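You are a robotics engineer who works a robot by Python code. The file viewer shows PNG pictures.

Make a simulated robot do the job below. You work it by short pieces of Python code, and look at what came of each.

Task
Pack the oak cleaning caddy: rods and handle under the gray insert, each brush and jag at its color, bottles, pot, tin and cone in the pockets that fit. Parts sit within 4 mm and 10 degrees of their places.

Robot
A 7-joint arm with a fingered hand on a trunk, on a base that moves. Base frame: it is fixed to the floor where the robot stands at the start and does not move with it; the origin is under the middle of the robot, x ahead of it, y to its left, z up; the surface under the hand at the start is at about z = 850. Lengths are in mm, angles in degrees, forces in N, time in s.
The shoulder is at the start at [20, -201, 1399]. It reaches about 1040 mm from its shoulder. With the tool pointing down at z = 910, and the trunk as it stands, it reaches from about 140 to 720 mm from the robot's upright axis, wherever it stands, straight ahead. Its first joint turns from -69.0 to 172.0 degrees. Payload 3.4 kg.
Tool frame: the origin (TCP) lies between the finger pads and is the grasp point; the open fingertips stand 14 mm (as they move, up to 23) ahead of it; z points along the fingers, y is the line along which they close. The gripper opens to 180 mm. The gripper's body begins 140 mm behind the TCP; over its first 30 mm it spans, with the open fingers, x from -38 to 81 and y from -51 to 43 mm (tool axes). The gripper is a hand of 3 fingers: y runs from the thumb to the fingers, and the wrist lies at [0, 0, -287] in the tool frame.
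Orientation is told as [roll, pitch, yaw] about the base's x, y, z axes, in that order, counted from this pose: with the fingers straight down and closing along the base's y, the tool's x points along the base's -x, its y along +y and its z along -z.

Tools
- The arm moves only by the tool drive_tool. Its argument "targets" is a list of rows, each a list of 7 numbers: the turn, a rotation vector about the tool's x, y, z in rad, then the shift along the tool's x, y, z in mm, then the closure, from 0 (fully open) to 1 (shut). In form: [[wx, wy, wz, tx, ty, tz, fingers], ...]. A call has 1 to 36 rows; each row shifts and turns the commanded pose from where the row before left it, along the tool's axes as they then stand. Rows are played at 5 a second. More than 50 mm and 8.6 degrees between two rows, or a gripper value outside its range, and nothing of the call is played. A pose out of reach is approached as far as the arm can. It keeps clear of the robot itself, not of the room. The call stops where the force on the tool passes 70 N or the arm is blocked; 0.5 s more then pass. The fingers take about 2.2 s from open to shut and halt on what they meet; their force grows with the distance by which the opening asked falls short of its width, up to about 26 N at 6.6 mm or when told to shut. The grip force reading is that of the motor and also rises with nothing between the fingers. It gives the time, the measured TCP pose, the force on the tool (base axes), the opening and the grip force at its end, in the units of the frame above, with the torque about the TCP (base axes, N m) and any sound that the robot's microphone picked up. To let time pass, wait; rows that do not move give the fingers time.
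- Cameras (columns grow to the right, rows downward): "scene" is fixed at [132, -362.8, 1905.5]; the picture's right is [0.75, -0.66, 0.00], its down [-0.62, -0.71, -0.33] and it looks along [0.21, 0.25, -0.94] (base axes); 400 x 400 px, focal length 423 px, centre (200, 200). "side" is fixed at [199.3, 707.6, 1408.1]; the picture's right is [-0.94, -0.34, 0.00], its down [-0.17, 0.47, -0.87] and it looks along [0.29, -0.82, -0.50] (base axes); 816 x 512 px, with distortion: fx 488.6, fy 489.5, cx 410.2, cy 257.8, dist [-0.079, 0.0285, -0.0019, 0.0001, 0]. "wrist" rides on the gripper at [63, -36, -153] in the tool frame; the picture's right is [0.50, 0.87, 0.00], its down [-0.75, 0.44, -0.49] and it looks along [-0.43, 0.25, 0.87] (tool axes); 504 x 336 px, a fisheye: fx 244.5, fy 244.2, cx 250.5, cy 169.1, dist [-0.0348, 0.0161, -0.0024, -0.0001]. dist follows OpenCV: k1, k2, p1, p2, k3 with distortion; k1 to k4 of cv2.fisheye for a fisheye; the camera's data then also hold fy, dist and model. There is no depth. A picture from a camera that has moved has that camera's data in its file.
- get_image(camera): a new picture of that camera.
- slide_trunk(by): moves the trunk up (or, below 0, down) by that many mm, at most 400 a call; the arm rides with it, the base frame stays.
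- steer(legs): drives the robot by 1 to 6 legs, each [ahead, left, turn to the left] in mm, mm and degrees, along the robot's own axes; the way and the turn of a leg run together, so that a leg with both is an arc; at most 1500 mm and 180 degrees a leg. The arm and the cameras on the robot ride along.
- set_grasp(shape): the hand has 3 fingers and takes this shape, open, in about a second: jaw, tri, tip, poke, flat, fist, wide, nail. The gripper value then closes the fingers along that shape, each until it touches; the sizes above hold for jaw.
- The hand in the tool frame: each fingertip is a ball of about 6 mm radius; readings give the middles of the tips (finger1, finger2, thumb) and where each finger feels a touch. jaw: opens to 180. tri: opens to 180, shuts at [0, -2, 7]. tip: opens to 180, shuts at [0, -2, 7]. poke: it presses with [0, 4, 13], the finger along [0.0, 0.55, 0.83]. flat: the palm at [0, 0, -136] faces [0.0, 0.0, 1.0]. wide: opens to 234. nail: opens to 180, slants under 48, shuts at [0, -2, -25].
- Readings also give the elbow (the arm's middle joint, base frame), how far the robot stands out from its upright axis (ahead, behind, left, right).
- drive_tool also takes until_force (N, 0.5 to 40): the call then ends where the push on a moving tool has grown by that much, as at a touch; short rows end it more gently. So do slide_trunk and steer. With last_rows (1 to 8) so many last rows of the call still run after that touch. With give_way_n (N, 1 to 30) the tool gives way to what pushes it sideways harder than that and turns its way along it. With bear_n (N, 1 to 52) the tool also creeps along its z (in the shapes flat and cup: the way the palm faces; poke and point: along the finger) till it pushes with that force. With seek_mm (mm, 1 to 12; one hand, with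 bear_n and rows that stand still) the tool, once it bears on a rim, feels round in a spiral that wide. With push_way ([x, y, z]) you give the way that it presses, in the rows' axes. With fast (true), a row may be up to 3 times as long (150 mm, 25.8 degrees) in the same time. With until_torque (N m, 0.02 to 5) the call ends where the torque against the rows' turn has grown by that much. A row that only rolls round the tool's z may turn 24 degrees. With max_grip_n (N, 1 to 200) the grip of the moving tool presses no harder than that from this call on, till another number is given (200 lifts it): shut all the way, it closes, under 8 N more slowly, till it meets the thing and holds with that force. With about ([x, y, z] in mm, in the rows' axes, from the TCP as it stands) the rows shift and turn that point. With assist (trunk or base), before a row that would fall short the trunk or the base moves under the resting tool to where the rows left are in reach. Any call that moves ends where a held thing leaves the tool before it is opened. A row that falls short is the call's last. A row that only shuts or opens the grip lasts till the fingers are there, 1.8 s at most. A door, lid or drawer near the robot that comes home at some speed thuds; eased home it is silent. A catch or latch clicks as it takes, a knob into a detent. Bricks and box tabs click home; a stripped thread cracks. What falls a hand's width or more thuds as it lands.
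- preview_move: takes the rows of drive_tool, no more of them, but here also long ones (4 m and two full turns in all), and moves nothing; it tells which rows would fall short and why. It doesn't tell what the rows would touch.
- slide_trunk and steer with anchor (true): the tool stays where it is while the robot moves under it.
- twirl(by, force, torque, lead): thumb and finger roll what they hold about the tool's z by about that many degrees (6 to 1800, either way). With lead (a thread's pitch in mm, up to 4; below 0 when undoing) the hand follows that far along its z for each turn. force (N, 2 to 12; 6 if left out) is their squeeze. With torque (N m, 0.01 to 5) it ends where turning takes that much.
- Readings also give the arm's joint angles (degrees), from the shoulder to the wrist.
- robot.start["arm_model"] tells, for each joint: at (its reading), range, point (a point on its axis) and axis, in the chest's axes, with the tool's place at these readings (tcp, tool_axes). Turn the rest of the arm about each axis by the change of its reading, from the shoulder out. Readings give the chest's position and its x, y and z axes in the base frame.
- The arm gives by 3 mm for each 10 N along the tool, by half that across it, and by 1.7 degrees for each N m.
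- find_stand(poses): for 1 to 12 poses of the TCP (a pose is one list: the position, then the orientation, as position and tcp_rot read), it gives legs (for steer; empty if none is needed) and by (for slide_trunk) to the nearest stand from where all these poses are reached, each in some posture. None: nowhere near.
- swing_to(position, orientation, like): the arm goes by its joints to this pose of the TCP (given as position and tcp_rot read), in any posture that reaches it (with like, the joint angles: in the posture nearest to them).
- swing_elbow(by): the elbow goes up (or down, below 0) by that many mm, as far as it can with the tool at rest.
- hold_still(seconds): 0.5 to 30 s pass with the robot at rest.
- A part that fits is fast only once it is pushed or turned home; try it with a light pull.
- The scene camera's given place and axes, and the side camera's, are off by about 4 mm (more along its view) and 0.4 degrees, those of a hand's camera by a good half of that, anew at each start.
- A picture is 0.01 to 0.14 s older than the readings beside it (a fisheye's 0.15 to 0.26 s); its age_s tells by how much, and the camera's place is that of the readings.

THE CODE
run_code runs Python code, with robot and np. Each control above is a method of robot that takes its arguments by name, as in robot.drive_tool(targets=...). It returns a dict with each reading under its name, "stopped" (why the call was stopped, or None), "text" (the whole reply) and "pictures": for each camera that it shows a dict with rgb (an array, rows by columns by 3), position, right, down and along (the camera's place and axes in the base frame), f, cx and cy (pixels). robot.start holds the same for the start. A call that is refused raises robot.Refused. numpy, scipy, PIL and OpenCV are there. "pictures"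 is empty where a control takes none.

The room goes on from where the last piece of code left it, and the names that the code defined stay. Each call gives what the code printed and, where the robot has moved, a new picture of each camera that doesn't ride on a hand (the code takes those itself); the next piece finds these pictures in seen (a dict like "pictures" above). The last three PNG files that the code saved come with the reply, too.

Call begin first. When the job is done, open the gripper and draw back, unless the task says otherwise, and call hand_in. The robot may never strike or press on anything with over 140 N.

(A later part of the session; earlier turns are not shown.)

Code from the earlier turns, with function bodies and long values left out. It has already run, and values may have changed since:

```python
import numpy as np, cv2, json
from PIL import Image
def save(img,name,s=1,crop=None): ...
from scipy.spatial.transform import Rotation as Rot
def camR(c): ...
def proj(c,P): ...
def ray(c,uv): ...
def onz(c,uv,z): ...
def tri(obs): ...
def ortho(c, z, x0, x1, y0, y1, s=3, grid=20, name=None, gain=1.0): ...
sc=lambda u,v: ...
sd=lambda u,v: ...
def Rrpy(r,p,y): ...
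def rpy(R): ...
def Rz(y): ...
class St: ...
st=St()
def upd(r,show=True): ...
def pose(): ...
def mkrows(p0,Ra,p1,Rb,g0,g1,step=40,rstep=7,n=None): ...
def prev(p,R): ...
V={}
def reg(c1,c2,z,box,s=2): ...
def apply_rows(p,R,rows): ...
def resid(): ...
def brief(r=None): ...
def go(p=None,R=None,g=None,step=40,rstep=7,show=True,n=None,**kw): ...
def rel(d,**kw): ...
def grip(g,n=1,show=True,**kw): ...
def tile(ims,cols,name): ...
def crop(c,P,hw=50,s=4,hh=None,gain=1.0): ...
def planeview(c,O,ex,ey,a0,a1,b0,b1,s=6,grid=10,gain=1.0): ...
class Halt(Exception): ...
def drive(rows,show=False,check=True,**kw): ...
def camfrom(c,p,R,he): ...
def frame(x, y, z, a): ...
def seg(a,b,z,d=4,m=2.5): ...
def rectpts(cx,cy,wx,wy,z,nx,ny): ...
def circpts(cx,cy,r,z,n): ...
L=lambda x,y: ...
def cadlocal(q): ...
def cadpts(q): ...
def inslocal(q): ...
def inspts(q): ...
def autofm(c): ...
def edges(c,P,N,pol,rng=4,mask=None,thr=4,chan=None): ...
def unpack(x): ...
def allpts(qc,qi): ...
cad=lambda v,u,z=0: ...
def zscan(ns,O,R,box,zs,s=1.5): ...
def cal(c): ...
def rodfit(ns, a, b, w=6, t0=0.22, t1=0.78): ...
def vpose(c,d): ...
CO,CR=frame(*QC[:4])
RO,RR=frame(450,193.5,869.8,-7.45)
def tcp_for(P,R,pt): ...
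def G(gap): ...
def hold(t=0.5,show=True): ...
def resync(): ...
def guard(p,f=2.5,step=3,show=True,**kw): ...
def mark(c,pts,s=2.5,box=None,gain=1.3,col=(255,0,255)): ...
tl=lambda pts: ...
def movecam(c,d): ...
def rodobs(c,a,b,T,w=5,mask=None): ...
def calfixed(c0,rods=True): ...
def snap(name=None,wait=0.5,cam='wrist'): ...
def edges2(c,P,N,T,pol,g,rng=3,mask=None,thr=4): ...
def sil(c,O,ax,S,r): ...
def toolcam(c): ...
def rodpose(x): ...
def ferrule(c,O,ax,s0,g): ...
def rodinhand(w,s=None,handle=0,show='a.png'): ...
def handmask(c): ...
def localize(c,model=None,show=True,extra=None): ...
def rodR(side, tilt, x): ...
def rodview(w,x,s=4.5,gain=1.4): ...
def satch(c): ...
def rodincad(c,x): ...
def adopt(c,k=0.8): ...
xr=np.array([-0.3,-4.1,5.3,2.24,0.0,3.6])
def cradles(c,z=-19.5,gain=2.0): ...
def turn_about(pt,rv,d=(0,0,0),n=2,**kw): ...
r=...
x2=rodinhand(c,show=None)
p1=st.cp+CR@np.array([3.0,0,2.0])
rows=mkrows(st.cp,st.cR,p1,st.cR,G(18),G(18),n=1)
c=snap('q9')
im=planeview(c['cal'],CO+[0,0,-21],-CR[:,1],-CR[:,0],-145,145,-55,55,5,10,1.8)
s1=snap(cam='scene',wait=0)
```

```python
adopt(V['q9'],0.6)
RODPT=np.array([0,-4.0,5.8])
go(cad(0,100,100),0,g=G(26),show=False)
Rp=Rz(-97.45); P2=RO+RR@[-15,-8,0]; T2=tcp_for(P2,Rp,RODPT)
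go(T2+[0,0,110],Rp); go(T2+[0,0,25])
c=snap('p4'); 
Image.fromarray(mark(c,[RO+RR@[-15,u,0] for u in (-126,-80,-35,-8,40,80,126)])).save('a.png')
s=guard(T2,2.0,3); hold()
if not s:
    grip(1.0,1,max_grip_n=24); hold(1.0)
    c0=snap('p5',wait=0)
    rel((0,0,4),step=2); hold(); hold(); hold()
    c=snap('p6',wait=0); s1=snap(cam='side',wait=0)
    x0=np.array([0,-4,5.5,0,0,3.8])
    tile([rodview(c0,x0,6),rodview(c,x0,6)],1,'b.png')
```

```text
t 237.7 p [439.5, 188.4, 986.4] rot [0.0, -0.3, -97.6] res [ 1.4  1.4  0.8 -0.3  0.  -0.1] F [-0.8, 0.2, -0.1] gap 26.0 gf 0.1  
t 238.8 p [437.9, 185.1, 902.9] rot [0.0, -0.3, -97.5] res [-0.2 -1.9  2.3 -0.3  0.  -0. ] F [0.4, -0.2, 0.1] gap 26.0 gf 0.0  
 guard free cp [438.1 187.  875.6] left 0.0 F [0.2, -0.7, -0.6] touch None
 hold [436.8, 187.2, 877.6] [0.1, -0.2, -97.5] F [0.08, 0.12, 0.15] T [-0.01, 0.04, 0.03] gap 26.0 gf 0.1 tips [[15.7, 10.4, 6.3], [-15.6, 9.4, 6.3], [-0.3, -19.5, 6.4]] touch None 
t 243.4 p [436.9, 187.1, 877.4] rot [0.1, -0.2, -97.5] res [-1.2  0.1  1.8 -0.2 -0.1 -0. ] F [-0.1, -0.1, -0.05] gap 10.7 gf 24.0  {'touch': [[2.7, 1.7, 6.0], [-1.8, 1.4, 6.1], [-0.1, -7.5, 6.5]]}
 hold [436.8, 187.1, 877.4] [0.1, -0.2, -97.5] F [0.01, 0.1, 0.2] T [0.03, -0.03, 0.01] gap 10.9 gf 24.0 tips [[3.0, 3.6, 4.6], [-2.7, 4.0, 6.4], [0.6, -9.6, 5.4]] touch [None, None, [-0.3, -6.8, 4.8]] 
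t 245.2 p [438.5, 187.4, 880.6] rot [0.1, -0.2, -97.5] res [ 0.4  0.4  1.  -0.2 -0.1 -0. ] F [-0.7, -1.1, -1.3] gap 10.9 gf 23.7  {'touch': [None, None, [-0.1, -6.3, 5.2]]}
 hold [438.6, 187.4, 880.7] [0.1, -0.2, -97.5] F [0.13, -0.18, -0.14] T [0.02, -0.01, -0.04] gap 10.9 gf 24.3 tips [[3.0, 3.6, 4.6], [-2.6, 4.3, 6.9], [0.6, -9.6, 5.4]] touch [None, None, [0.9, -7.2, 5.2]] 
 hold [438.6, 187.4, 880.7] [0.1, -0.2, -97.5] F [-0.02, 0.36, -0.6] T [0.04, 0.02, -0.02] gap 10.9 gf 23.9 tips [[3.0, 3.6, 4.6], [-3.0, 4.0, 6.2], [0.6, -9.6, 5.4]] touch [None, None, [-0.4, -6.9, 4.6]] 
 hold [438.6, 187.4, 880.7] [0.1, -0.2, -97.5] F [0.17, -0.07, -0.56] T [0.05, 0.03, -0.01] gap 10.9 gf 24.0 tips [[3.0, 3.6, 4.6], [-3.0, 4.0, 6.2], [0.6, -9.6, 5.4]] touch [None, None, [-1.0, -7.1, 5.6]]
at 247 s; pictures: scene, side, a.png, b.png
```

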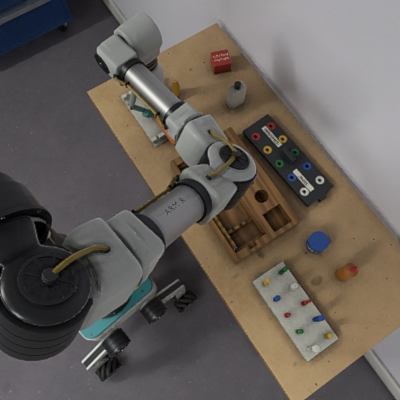

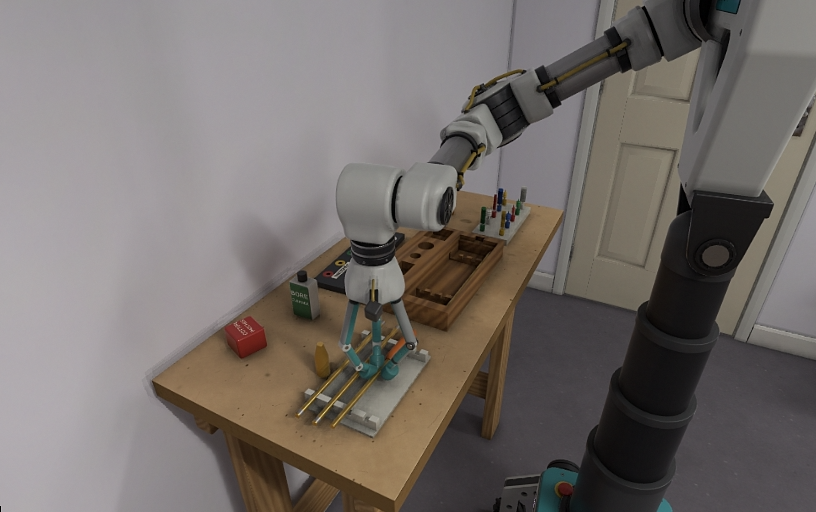

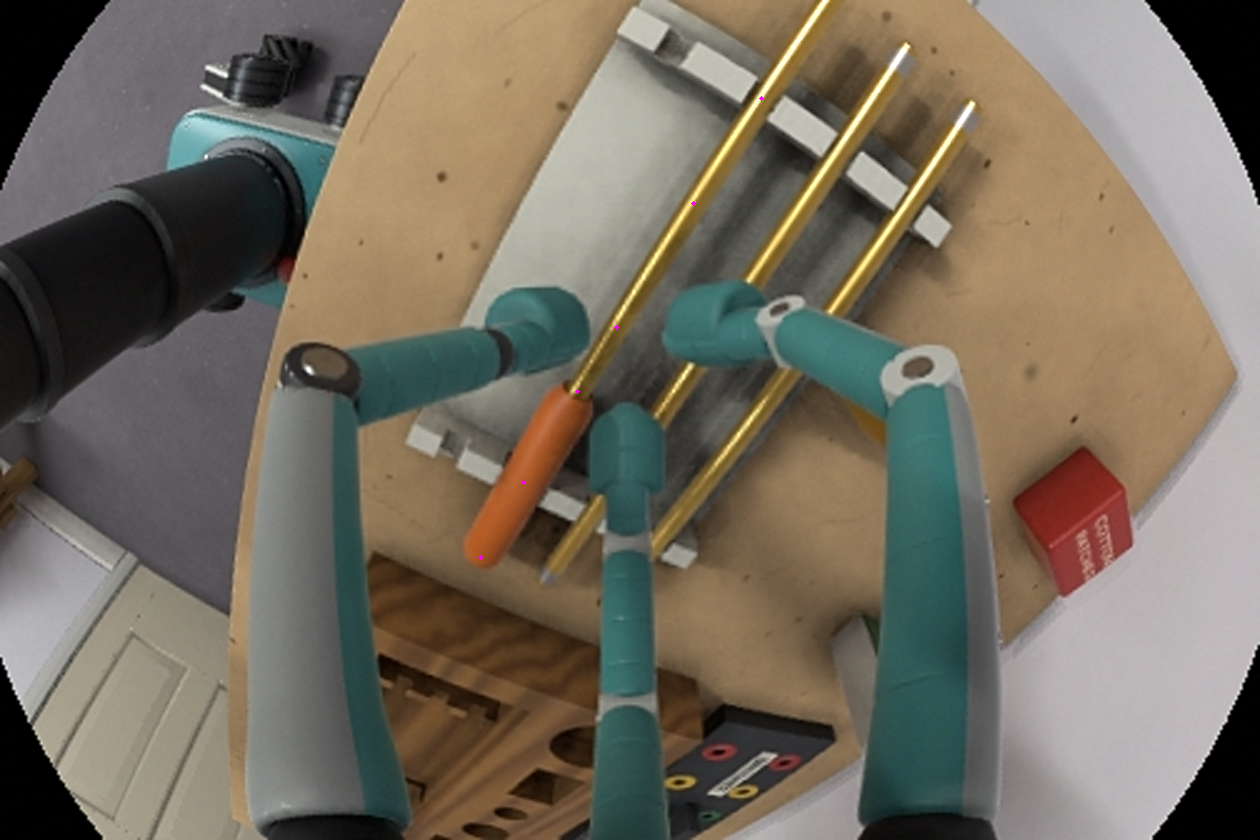

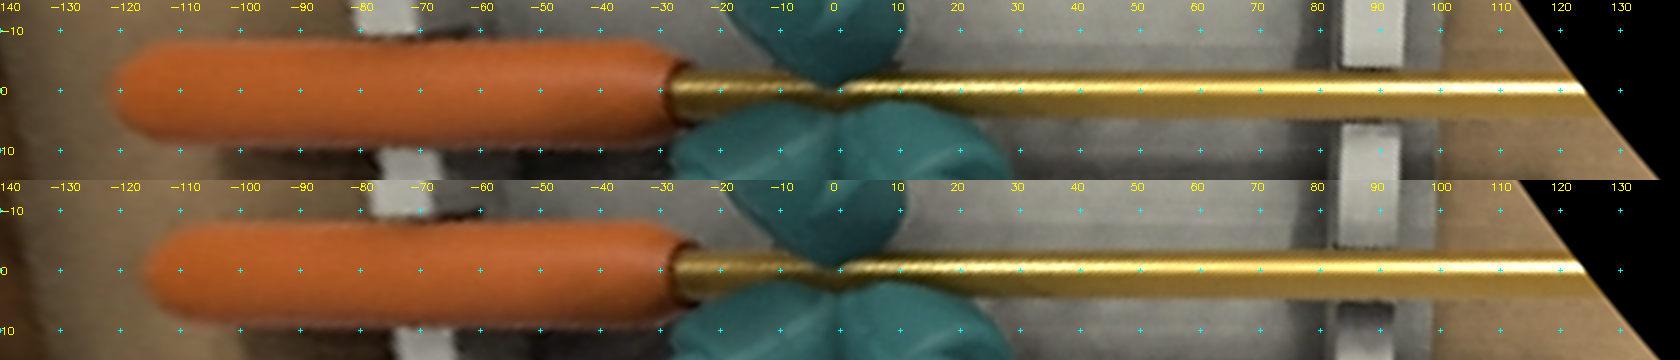

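```python
def load(n=12):
    F=[];T=[]
    for i in range(n):
        r=hold(0.5,False); F.append(r['mean force']); T.append(r['torque'])
    F=np.array(F);T=np.array(T); print(' load F',F.mean(0).round(2),'T',T.mean(0).round(3),'+-',(T.std(0)/n**.5).round(3)); return F.mean(0),T.mean(0)
load()
rel((0,0,-4),step=2,show=False); grip(G(26),2,show=False); hold(); 
rel((0,0,25),step=8); load()
P2=RO+RR@[-15,-50,0]; HPT=np.array([0,-5.2,6.0]); T2=tcp_for(P2,Rp,HPT)
go(T2+[0,0,25],Rp,g=G(40)); grip(G(40),1,show=False)
c=snap('p7')
Image.fromarray(mark(c,[RO+RR@[-15,u,0] for u in (-126,-80,-50,-35,40,80,126)])).save('a.png')
```

```text
load F [-0.17 -0.02 -0.57] T [0.004 0.004 0.013] +- [0.003 0.006 0.005]
 hold [438.4, 187.3, 877.7] [0.1, -0.2, -97.5] F [0.29, -0.18, 0.34] T [0.0, 0.04, 0.01] gap 26.9 gf 0.2 tips [[15.7, 10.2, 7.0], [-15.7, 9.6, 7.0], [-0.3, -18.8, 6.9]] touch None 
t 256.9 p [438.4, 186.2, 902.0] rot [0.1, -0.2, -97.5] res [ 0.3 -0.8  1.4 -0.2 -0.1 -0. ] F [-0.1, 0.5, -0.8] gap 26.9 gf 0.0  
 load F [-0.01 -0.19  0.  ] T [0.003 0.008 0.006] +- [0.006 0.007 0.008]
t 264.1 p [434.2, 145.1, 901.4] rot [0.1, -0.1, -97.5] res [ 0.4 -0.1  0.6 -0.1 -0.1 -0. ] F [-0.9, 0.6, 0.6] gap 41.2 gf 0.1
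at 265 s; pictures: scene, side, a.png
```

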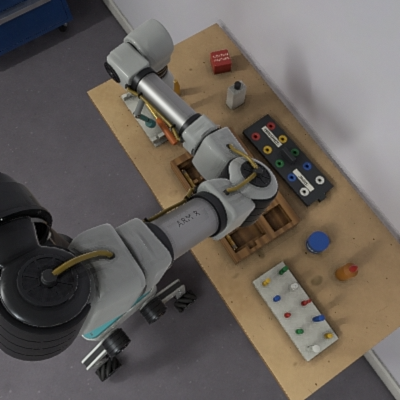

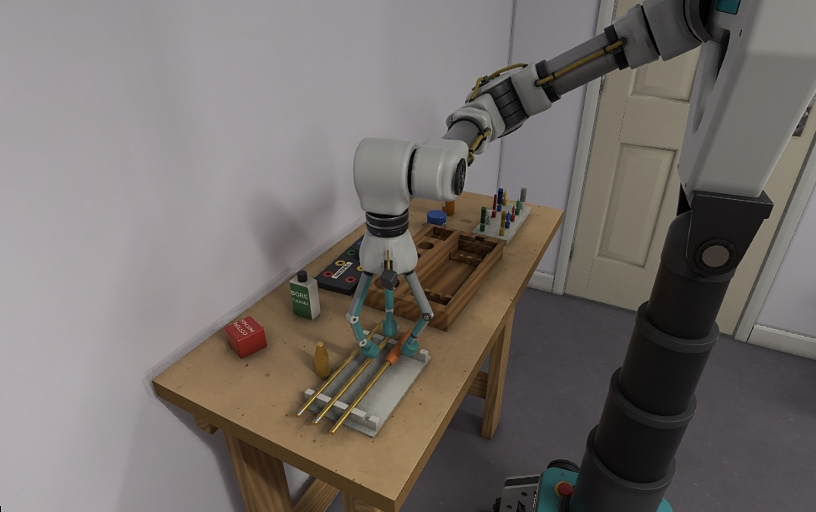

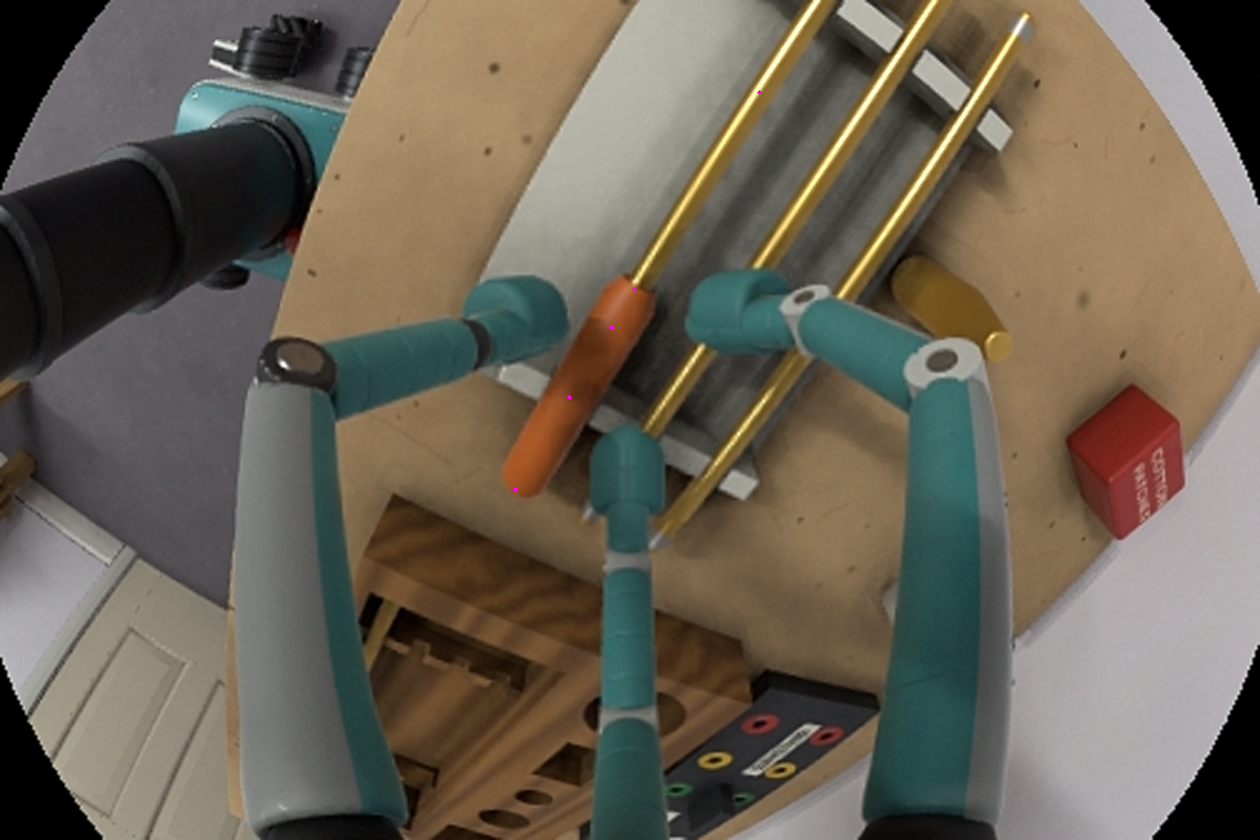

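```python
P2=RO+RR@[-15,-47.5,0]; T2=tcp_for(P2,Rp,HPT)
go(T2+[0,0,22],Rp,g=G(36),show=False); grip(G(36),1,show=False)
s=guard(T2-[0,0,0.5],2.0,3); hold()
if not s:
    grip(1.0,1,max_grip_n=24); hold(1.0)
    c0=snap('p5',wait=0)
    rel((0,0,5),step=2); c1=snap(); load(6)
    c=snap('p6',wait=0); s1=snap(cam='side',wait=0)
    x0=np.array([0,-5,5.5,0,0,3.8])
    tile([rodview(c0,x0,6),rodview(c1,x0,6),rodview(c,x0,6)],1,'b.png')
    Image.fromarray(mark(s1,[RO+RR@[-15,u,5] for u in (-125,0,80,125)],6,(300,300,450,450))).save('a.png')
```

```text
guard STOP cp [434.1 147.7 880.8] left 5.5 F [0.3, 1.9, 0.8] touch [None, [-29.8, 13.3, 8.1], None]
 hold [433.9, 149.3, 880.8] [0.0, -0.1, -97.4] F [-0.3, 1.27, 1.07] T [-0.04, -0.01, 0.03] gap 36.4 gf 0.1 tips [[20.9, 12.1, 6.9], [-19.7, 12.8, 7.5], [0.5, -24.8, 7.2]] touch [None, [-30.1, 12.6, 9.5], None]
at 269 s; pictures: scene, side
```

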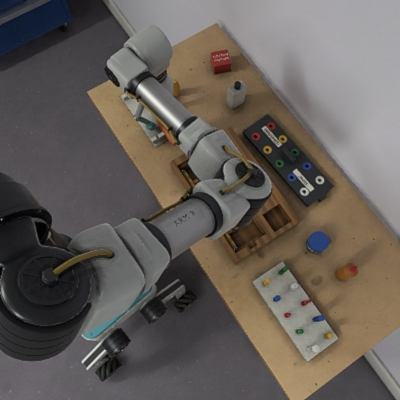

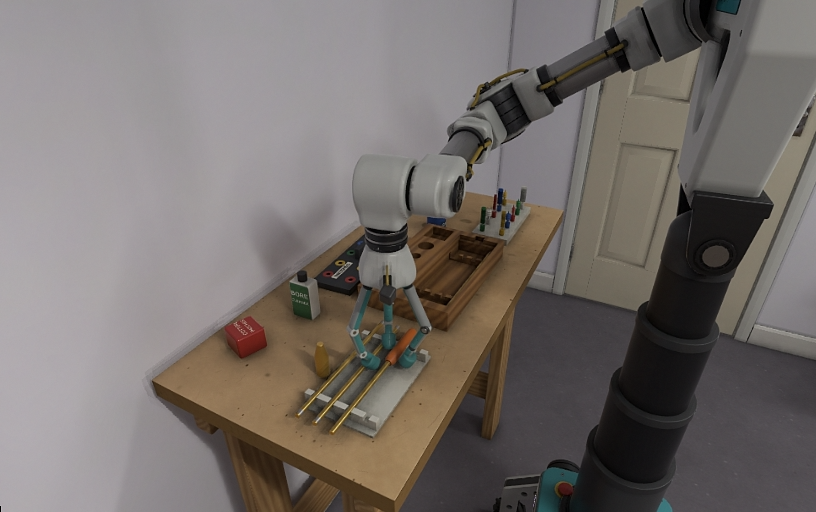

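```python
rel((0,0,2),show=False)
go(T2+RR@[0,7,6],Rp,g=G(30),step=3,show=False); grip(G(30),1,show=False); hold()
s=guard(T2+RR@[0,7,0],2.0,2); hold()
if not s:
    s=guard(T2+RR@[0,0,0],1.8,1); hold()
c=snap('p8',wait=0)
Image.fromarray(rodview(c,x0,6)).save('a.png')
print(RR.T@(st.cp+st.cR@HPT-RO))
```

```text
hold [435.6, 155.5, 882.3] [0.0, 0.0, -97.5] F [0.2, 0.13, 0.32] T [-0.01, 0.01, 0.0] gap 28.7 gf 0.1 tips [[18.1, 10.4, 6.9], [-19.1, 11.1, 8.2], [0.0, -21.0, 8.0]] touch None 
 guard free cp [435.  154.6 875.8] left 0.0 F [0.0, -1.2, -0.1] touch None
 hold [435.2, 154.5, 875.2] [0.0, 0.0, -97.5] F [0.0, 0.19, -0.06] T [0.01, 0.0, 0.01] gap 28.7 gf 0.0 tips [[18.1, 10.4, 6.9], [-19.1, 11.1, 8.2], [0.0, -21.0, 8.0]] touch None 
 guard free cp [434.1 147.7 875.8] left 0.0 F [0.7, 0.7, 0.4] touch [None, [-28.7, 13.7, 2.4], None]
 hold [435.7, 148.0, 876.7] [0.0, 0.0, -97.4] F [0.59, 1.1, 0.39] T [-0.01, 0.01, 0.04] gap 29.0 gf 0.2 tips [[18.1, 10.4, 6.9], [-16.5, 10.4, 6.8], [0.0, -21.0, 8.0]] touch [None, [-28.3, 13.9, 3.9], None] 
[-15.  -47.5  -0. ]
at 276 s; pictures: scene, side, a.png
```

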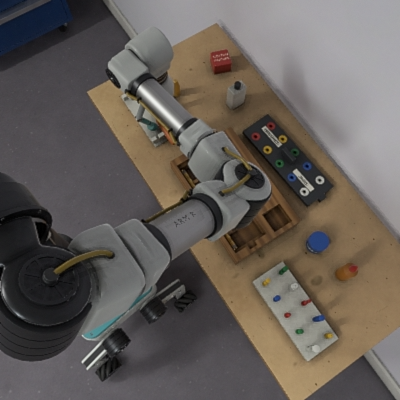

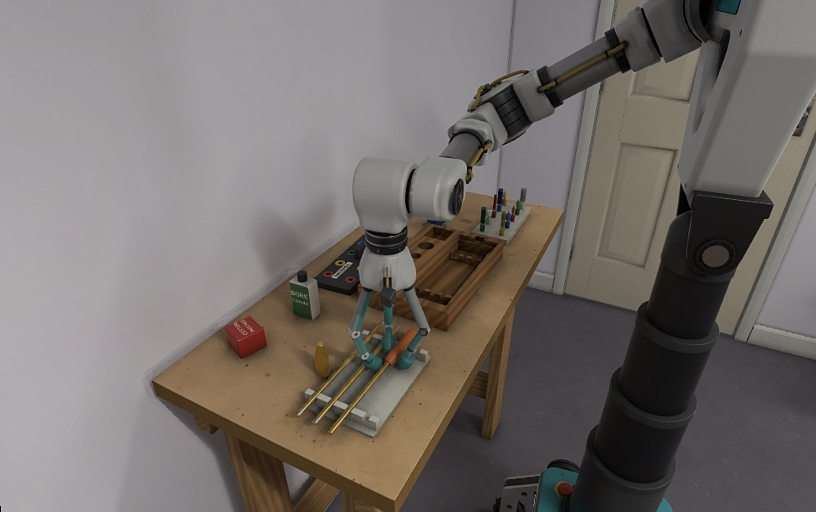

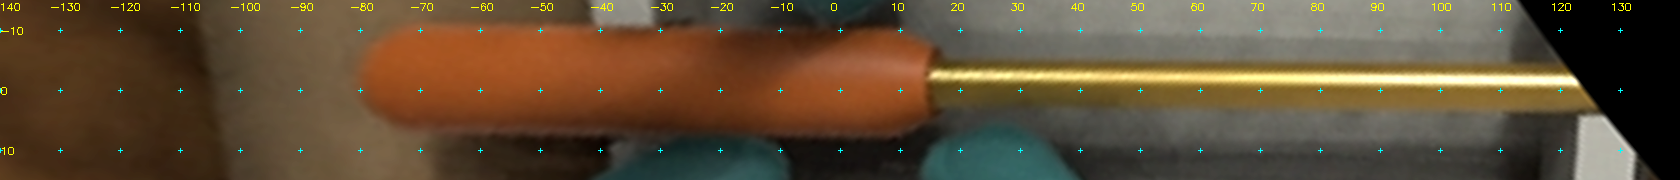

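```python
rel(RR@np.array([0,2.5,0]),show=False)
grip(1.0,1,max_grip_n=24); hold(1.0)
c0=snap('p5',wait=0); s0_=snap(cam='side',wait=0)
rel((0,0,6),step=2); c1=snap(); load(6)
c=snap('p6',wait=0); s1=snap(cam='side',wait=0)
x0=np.array([0,-6,5.5,0,0,3.8])
tile([rodview(c0,x0,6),rodview(c1,x0,6),rodview(c,x0,6)],1,'b.png')
tile([mark(s0_,[RO+RR@[-15,u,0] for u in (-123,2,80,127)],6,(310,310,440,450)),mark(s1,[RO+RR@[-15,u,6] for u in (-123,2,80,127)],6,(310,310,440,450))],2,'a.png')
```

```text
t 277.5 p [436.3, 149.2, 876.2] rot [0.0, 0.0, -97.4] res [ 1.9 -1.   0.4  0.  -0.   0.1] F [-0.33, -0.07, 0.35] gap 18.5 gf 23.7  {'touch': [[5.9, 4.5, 6.4], [-1.0, 4.9, 3.6], [0.4, -12.6, 6.8]]}
 hold [435.2, 149.6, 874.6] [0.0, 0.0, -97.4] F [-0.76, 0.31, -0.35] T [0.0, 0.04, 0.02] gap 19.0 gf 24.0 tips [[6.7, 5.7, 4.5], [-2.0, 6.5, 3.6], [0.0, -17.3, 7.0]] touch [[5.5, 2.9, 4.8], [-1.0, 4.2, 3.7], [-0.8, -13.7, 6.4]] 
t 279.7 p [436.0, 149.3, 882.3] rot [0.2, 0.1, -97.3] res [ 1.6 -0.9  0.5  0.1 -0.2  0.1] F [2.5, -1.0, -1.5] gap 19.6 gf 23.9  {'touch': [[5.5, 2.5, 5.1], [-3.8, 2.8, 3.9], [0.4, -14.7, 6.0]]}
 load F [ 2.68 -0.54 -1.19] T [ 0.003 -0.03   0.13 ] +- [0.008 0.009 0.007]
at 283 s; pictures: scene, side, b.png, a.png
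```

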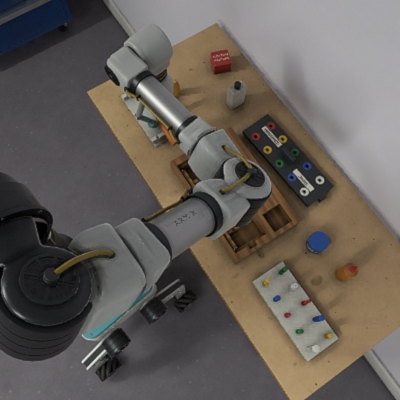

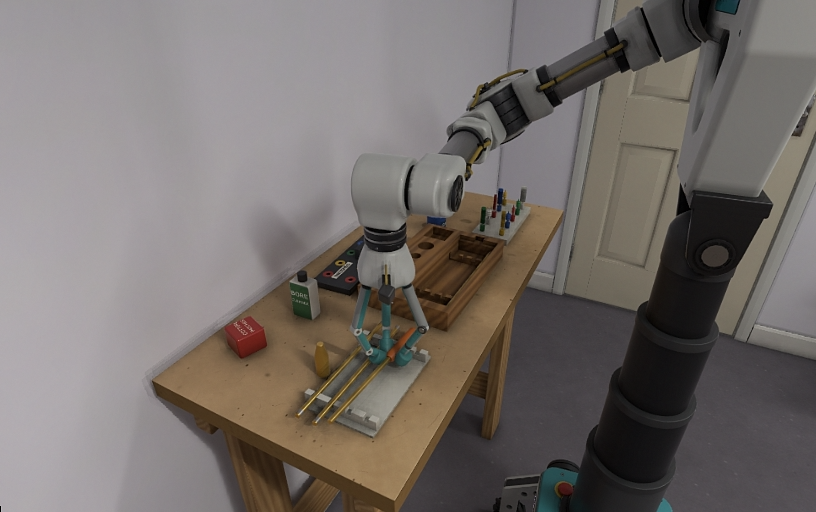

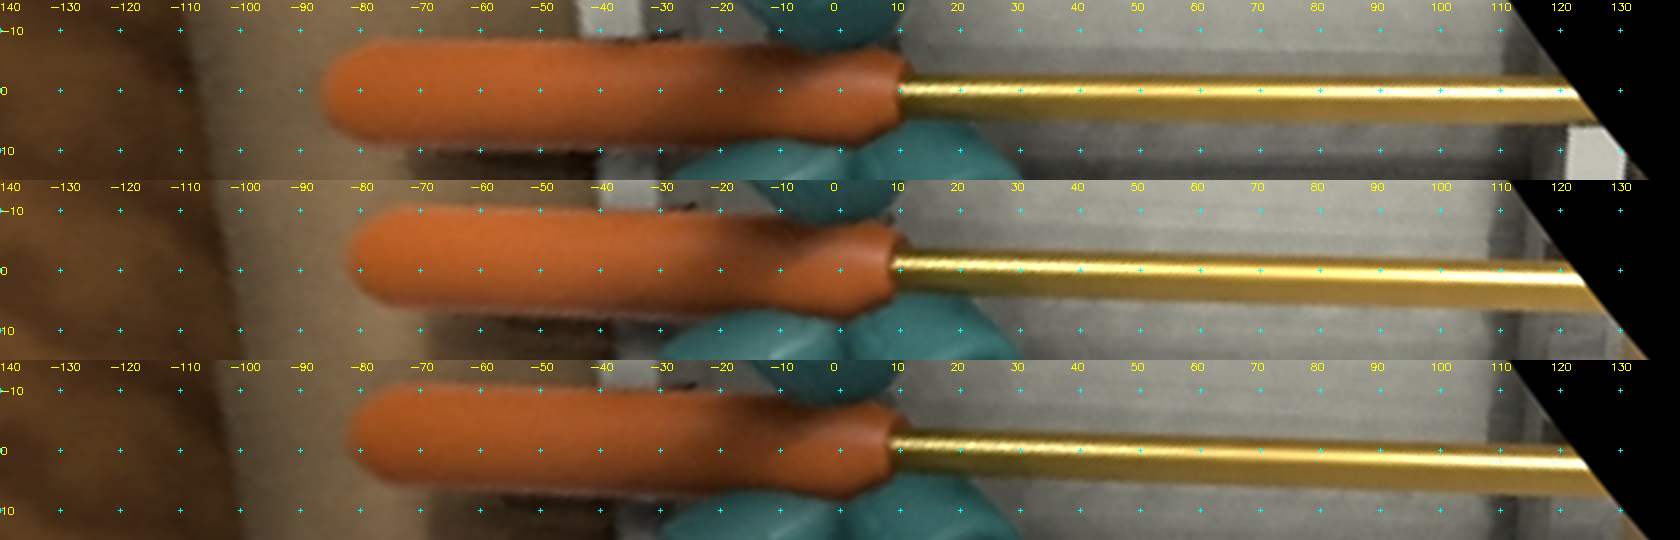

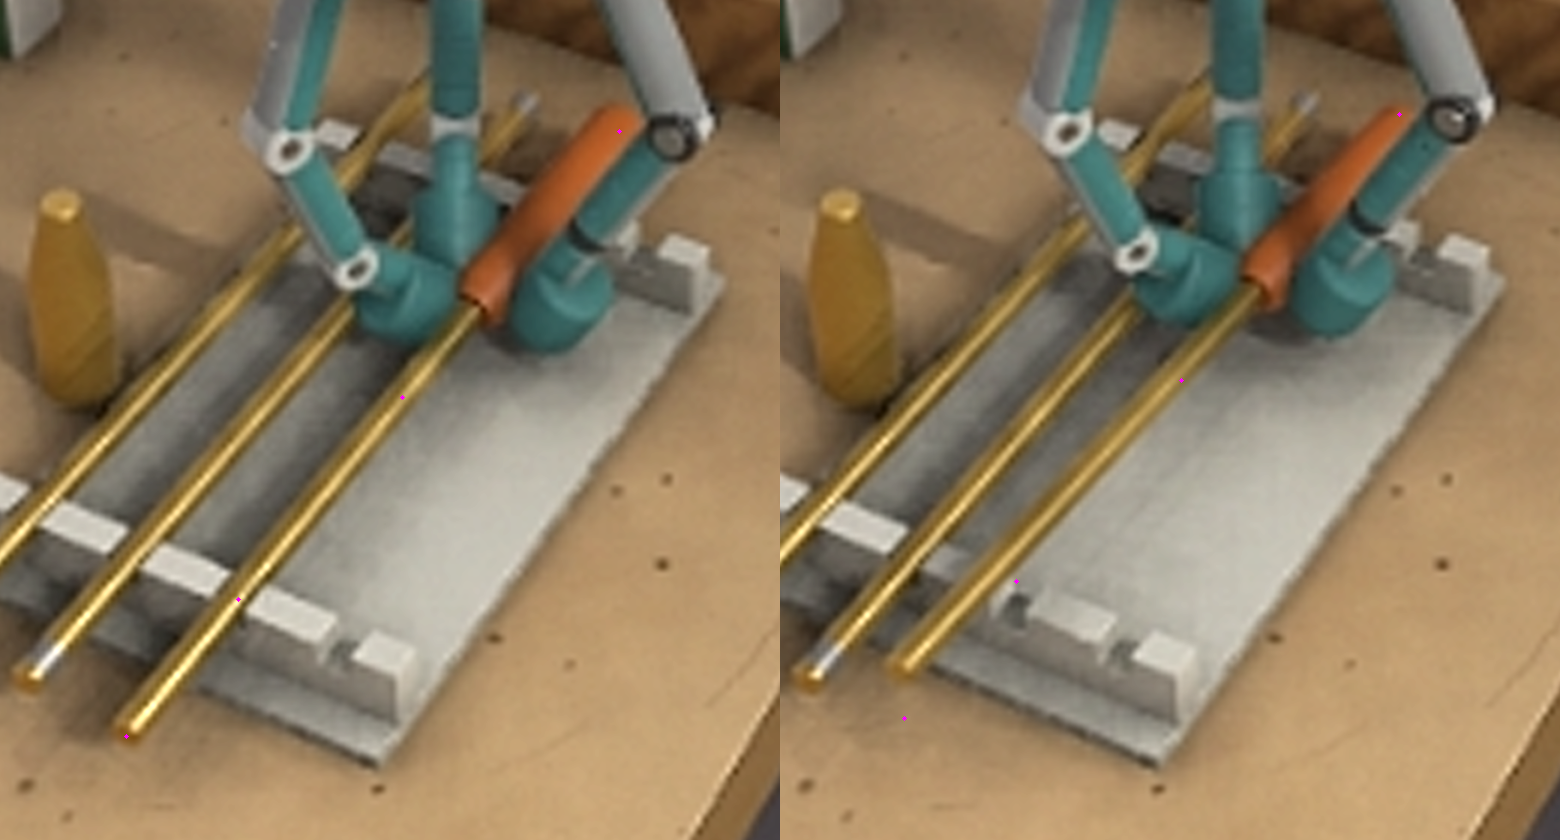

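```python
HP=np.array([0,-6,5.5])
turn_about(HP,[0,0,1.5],n=2,show=False); load(3)
c=snap(wait=0); s1=snap(cam='side',wait=0)
ims=[mark(s1,[RO+RR@[-15,u,6] for u in (-125,0,80,125)],5,(310,310,440,450))]
rel((0,0,-5),step=1.5,show=False); load(3)
s1=snap(cam='side',wait=0)
ims.append(mark(s1,[RO+RR@[-15,u,0] for u in (-125,0,80,125)],5,(310,310,440,450)))
tile(ims,2,'a.png'); c2=snap(wait=0)
tile([rodview(c,x0,6),rodview(c2,x0,6)],1,'b.png')
```

```text
load F [ 3.    0.14 -1.04] T [ 0.013 -0.043  0.12 ] +- [0.003 0.012 0.009]
 load F [ 2.35 -0.51 -0.15] T [-0.03   0.017  0.093] +- [0.005 0.01  0.01 ]
at 289 s; pictures: scene, side, a.png, b.png
```

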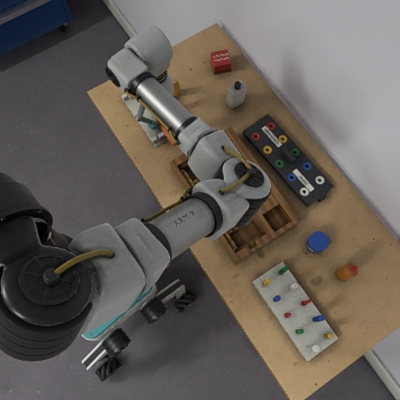

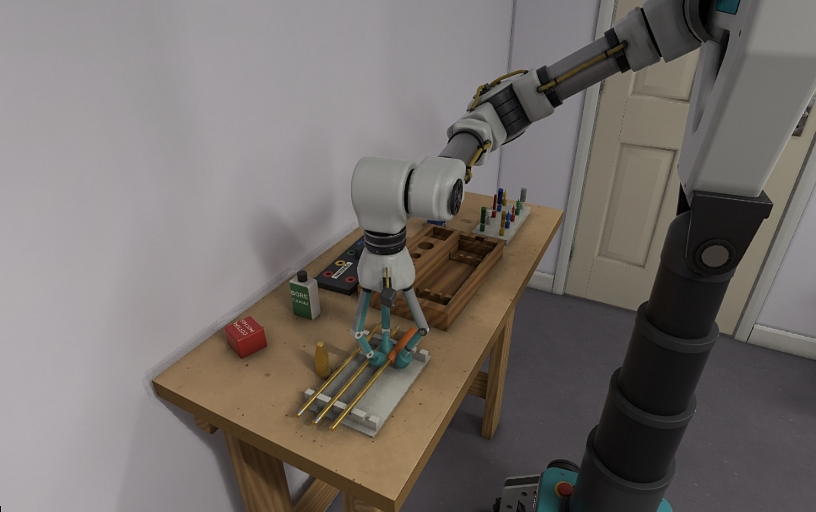

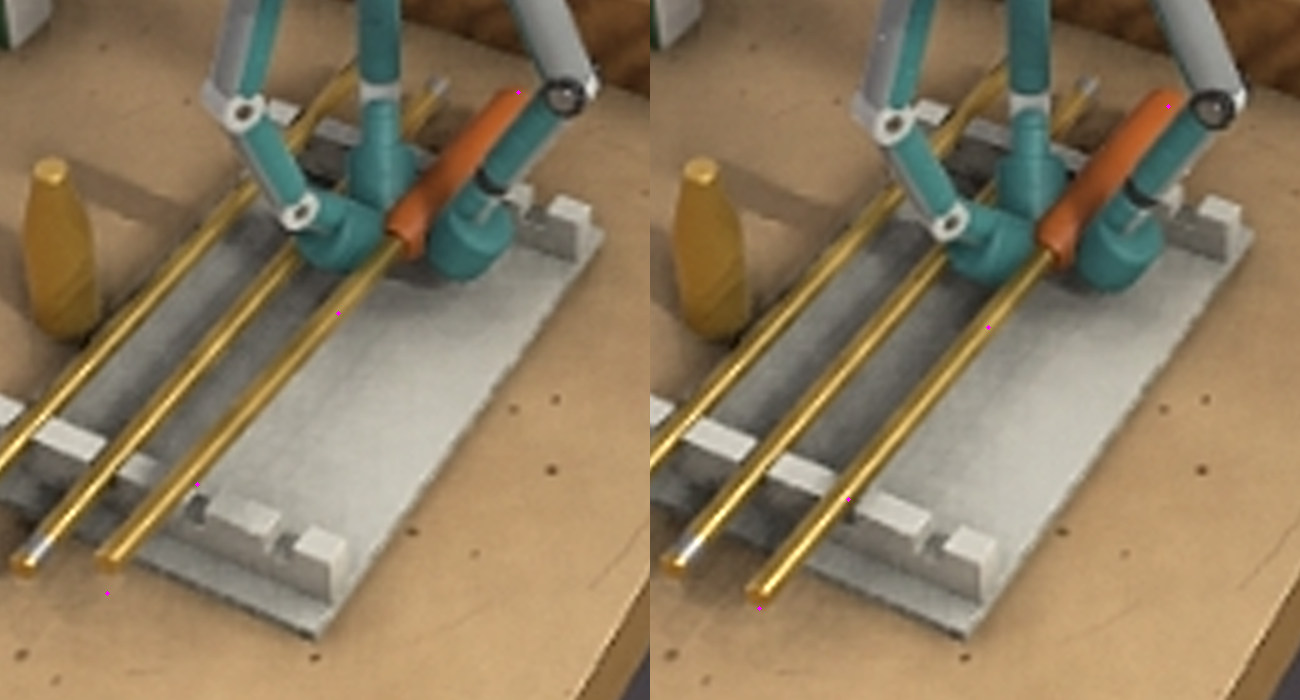

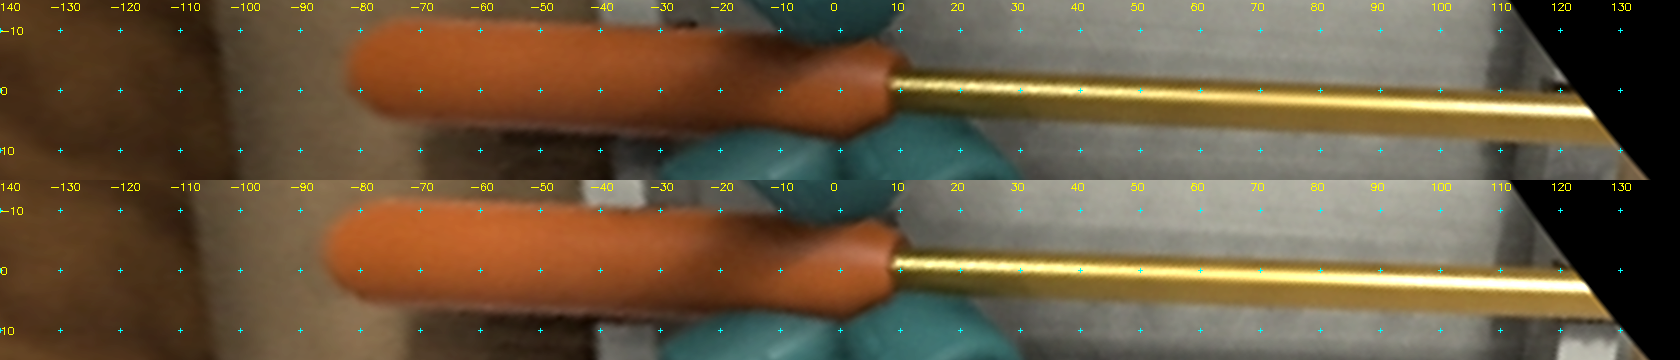

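```python
rel(RR@np.array([0,8,0]),step=2,show=False); hold()
rel((0,0,-1.2),show=False); hold()
grip(G(30),2,show=False); hold()
go(tcp_for(RO+RR@[-15,-40,0],Rp,HPT),Rp,step=2,show=False); hold()
c=snap('p9',wait=0); s1=snap(cam='side',wait=0)
Image.fromarray(rodview(c,np.array([0,-5.2,6,0,0,4]),6)).save('b.png')
Image.fromarray(mark(s1,[RO+RR@[-15,u+8,0] for u in (-125,0,80,125)],5,(310,310,440,450))).save('a.png')
```

```text
hold [436.4, 157.5, 877.5] [0.0, 0.0, -95.8] F [3.12, -1.45, -0.72] T [0.0, 0.01, 0.14] gap 19.8 gf 24.4 tips [[6.0, 4.2, 4.4], [-5.0, 5.0, 4.5], [0.0, -17.8, 5.8]] touch [[4.8, 1.9, 5.0], [-4.5, 1.8, 3.9], [-0.6, -15.1, 5.9]] 
 hold [437.1, 158.3, 876.8] [0.1, 0.0, -95.9] F [3.32, -1.09, 0.59] T [-0.08, 0.05, 0.09] gap 19.8 gf 24.0 tips [[6.0, 4.2, 4.4], [-5.0, 5.0, 4.5], [0.0, -17.8, 5.8]] touch [[4.6, 1.0, 4.7], [-4.6, 2.2, 3.5], [0.2, -14.8, 6.6]] 
 hold [437.1, 157.9, 876.5] [0.1, 0.0, -96.2] F [-0.29, 0.11, -0.43] T [-0.03, 0.0, 0.01] gap 26.4 gf 0.0 tips [[11.4, 6.2, 4.8], [-8.9, 8.1, 5.2], [-0.2, -19.8, 5.7]] touch [None, [-7.8, 1.9, 5.6], [-0.2, -15.4, 5.9]] 
 hold [434.7, 153.7, 875.4] [-0.1, 0.2, -97.6] F [0.51, -0.06, 0.15] T [0.01, 0.0, 0.03] gap 26.8 gf 0.0 tips [[10.5, 7.0, 6.1], [-7.4, 8.2, 4.9], [0.0, -19.1, 6.3]] touch [None, [-7.1, 3.1, 4.0], [0.3, -14.3, 6.4]]
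at 296 s; pictures: scene, side, b.png, a.png
```

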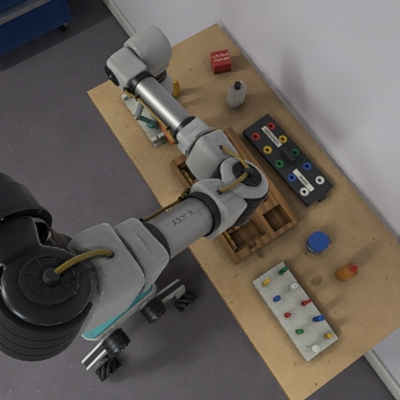

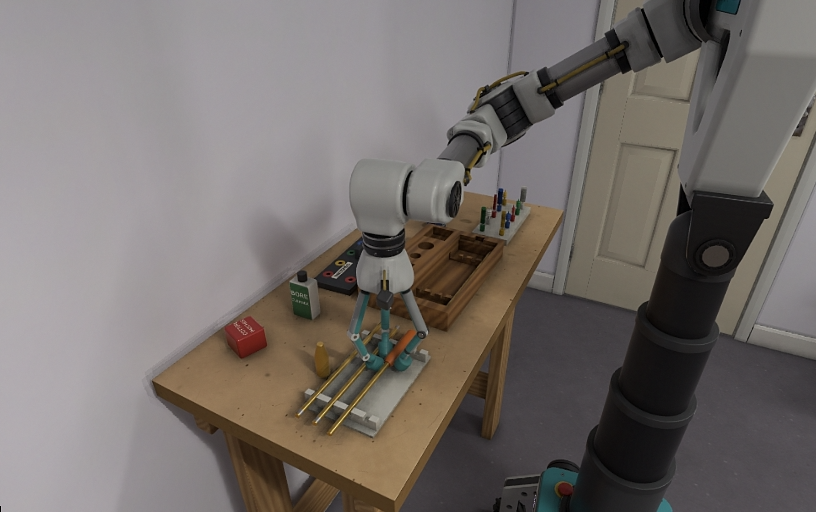

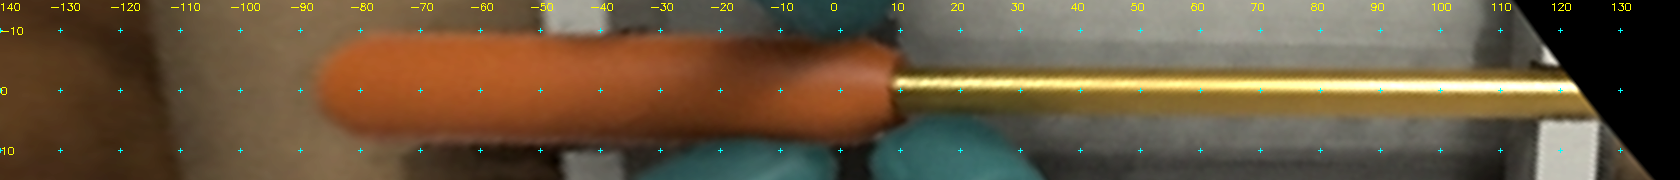

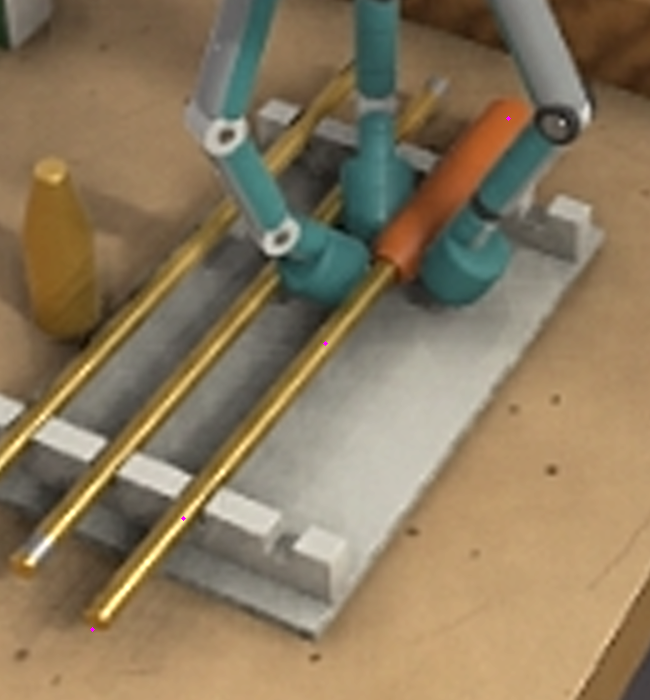

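```python
grip(G(19),2,show=False,max_grip_n=6); hold()
rel(RR@np.array([0,9,0]),step=2,show=False); hold()
grip(G(42),3,show=False); hold()
c=snap('p9',wait=0); im1=rodview(c,np.array([0,-5.2,6,0,0,4]),6)
grip(G(33),2,show=False)
go(tcp_for(RO+RR@[-15.3,-39,0],Rp,HPT),Rp,step=2,show=False); hold()
c=snap('p9',wait=0)
tile([im1,rodview(c,np.array([0,-5.2,6,0,0,4]),6)],1,'b.png')
```

```text
hold [434.8, 153.8, 875.6] [-0.1, 0.2, -97.6] F [0.29, 0.44, 0.2] T [-0.01, -0.02, -0.02] gap 23.6 gf 3.8 tips [[9.3, 5.5, 6.8], [-6.6, 7.6, 5.6], [0.0, -19.1, 6.3]] touch [[6.9, 1.7, 6.3], [-7.0, 3.3, 5.6], [-0.1, -14.5, 6.2]] 
 hold [436.9, 164.5, 876.2] [-0.1, 0.2, -97.6] F [-0.15, -0.38, 0.29] T [-0.01, -0.01, -0.02] gap 23.8 gf 4.5 tips [[9.0, 5.3, 5.5], [-6.6, 7.6, 5.6], [0.0, -19.1, 6.3]] touch [[6.1, 1.2, 4.9], [-7.1, 2.9, 5.7], [-0.4, -15.2, 6.5]] 
 hold [436.5, 164.5, 876.3] [-0.1, 0.2, -97.6] F [-0.97, 0.42, -0.02] T [0.01, 0.0, 0.0] gap 40.8 gf 0.0 tips [[23.2, 12.7, 6.9], [-24.3, 13.0, 8.6], [0.2, -28.6, 8.6]] touch [[29.9, 21.4, 7.5], [-31.7, 22.1, 7.5], None] 
 hold [435.8, 154.6, 876.1] [-0.1, 0.2, -97.6] F [0.0, 0.21, -0.03] T [0.01, 0.01, -0.01] gap 34.6 gf 0.0 tips [[20.2, 12.4, 6.7], [-20.3, 12.0, 7.6], [0.2, -22.8, 7.5]] touch None
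at 305 s; pictures: scene, side, b.png
```

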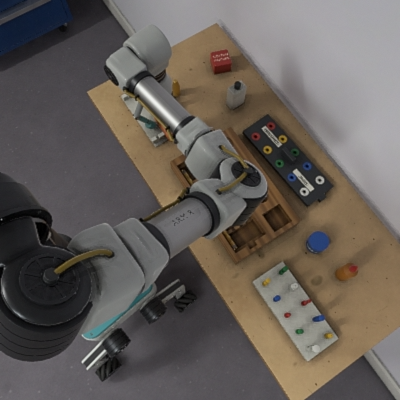

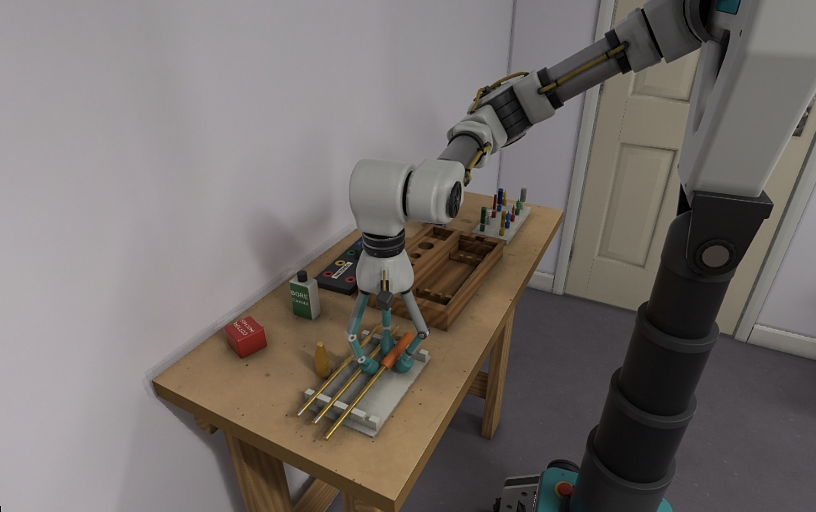

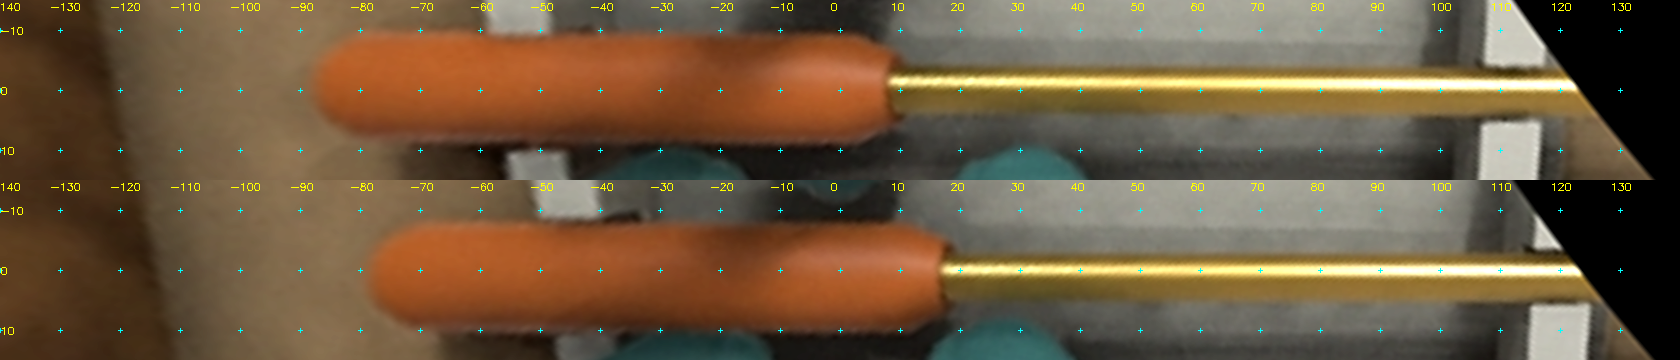

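```python
grip(1.0,1,max_grip_n=10); hold(1.0); hold(1.0)
c0=snap('p5',wait=0)
rel((0,0,5),step=2); c1=snap(); load(6); hold()
c=snap('p6',wait=0); s1=snap(cam='side',wait=0)
x0=np.array([0,-6,5.5,0,0,3.8])
tile([rodview(c0,x0,6),rodview(c1,x0,6),rodview(c,x0,6)],1,'b.png')
Image.fromarray(mark(s1,[RO+RR@[-15,u+13,5] for u in (-125,0,80,125)],5,(310,310,440,460))).save('a.png')
```

```text
t 306.6 p [435.7, 154.6, 875.8] rot [-0.1, 0.2, -97.6] res [ 0.8 -1.5  0.   0.2  0.1 -0.1] F [-0.25, -0.14, 0.2] gap 20.2 gf 9.9  {'touch': [[8.8, 4.3, 6.2], [-9.8, 3.6, 6.2], [-0.3, -12.7, 7.7]]}
 hold [435.8, 154.7, 875.8] [-0.1, 0.2, -97.6] F [-0.15, -0.11, -0.25] T [0.0, 0.0, 0.0] gap 20.1 gf 10.0 tips [[5.2, 8.6, 5.0], [-5.6, 9.4, 5.5], [0.2, -17.4, 6.9]] touch [[6.1, 4.9, 5.5], [-4.7, 4.0, 4.8], [-0.5, -13.2, 5.7]] 
 hold [435.8, 154.6, 875.8] [-0.1, 0.2, -97.6] F [-0.01, -0.01, -0.01] T [0.02, 0.04, 0.01] gap 20.1 gf 10.2 tips [[5.2, 8.6, 5.0], [-5.6, 9.4, 5.5], [0.2, -17.4, 6.9]] touch [[5.0, 4.3, 5.1], [-5.3, 5.1, 4.8], [0.6, -13.2, 6.1]] 
t 309.6 p [435.8, 155.3, 879.9] rot [-0.1, 0.2, -97.6] res [ 0.9 -0.8 -0.9  0.2  0.1 -0.1] F [-0.3, 0.1, -0.8] gap 19.8 gf 9.9  {'touch': [[5.0, 5.2, 5.5], [-5.5, 5.6, 4.5], [0.1, -13.8, 5.9]]}
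 load F [-0.11 -0.04 -0.92] T [-0.008  0.003  0.005] +- [0.007 0.01  0.008]
 hold [435.6, 155.2, 879.9] [-0.1, 0.2, -97.6] F [0.12, -0.64, -0.74] T [-0.03, 0.03, -0.03] gap 20.0 gf 10.2 tips [[5.1, 8.0, 4.8], [-5.3, 7.9, 4.9], [0.2, -17.4, 6.9]] touch [[4.6, 5.6, 5.0], [-4.9, 4.5, 4.8], [0.1, -13.2, 6.6]]
at 314 s; pictures: scene, side, b.png, a.png
```

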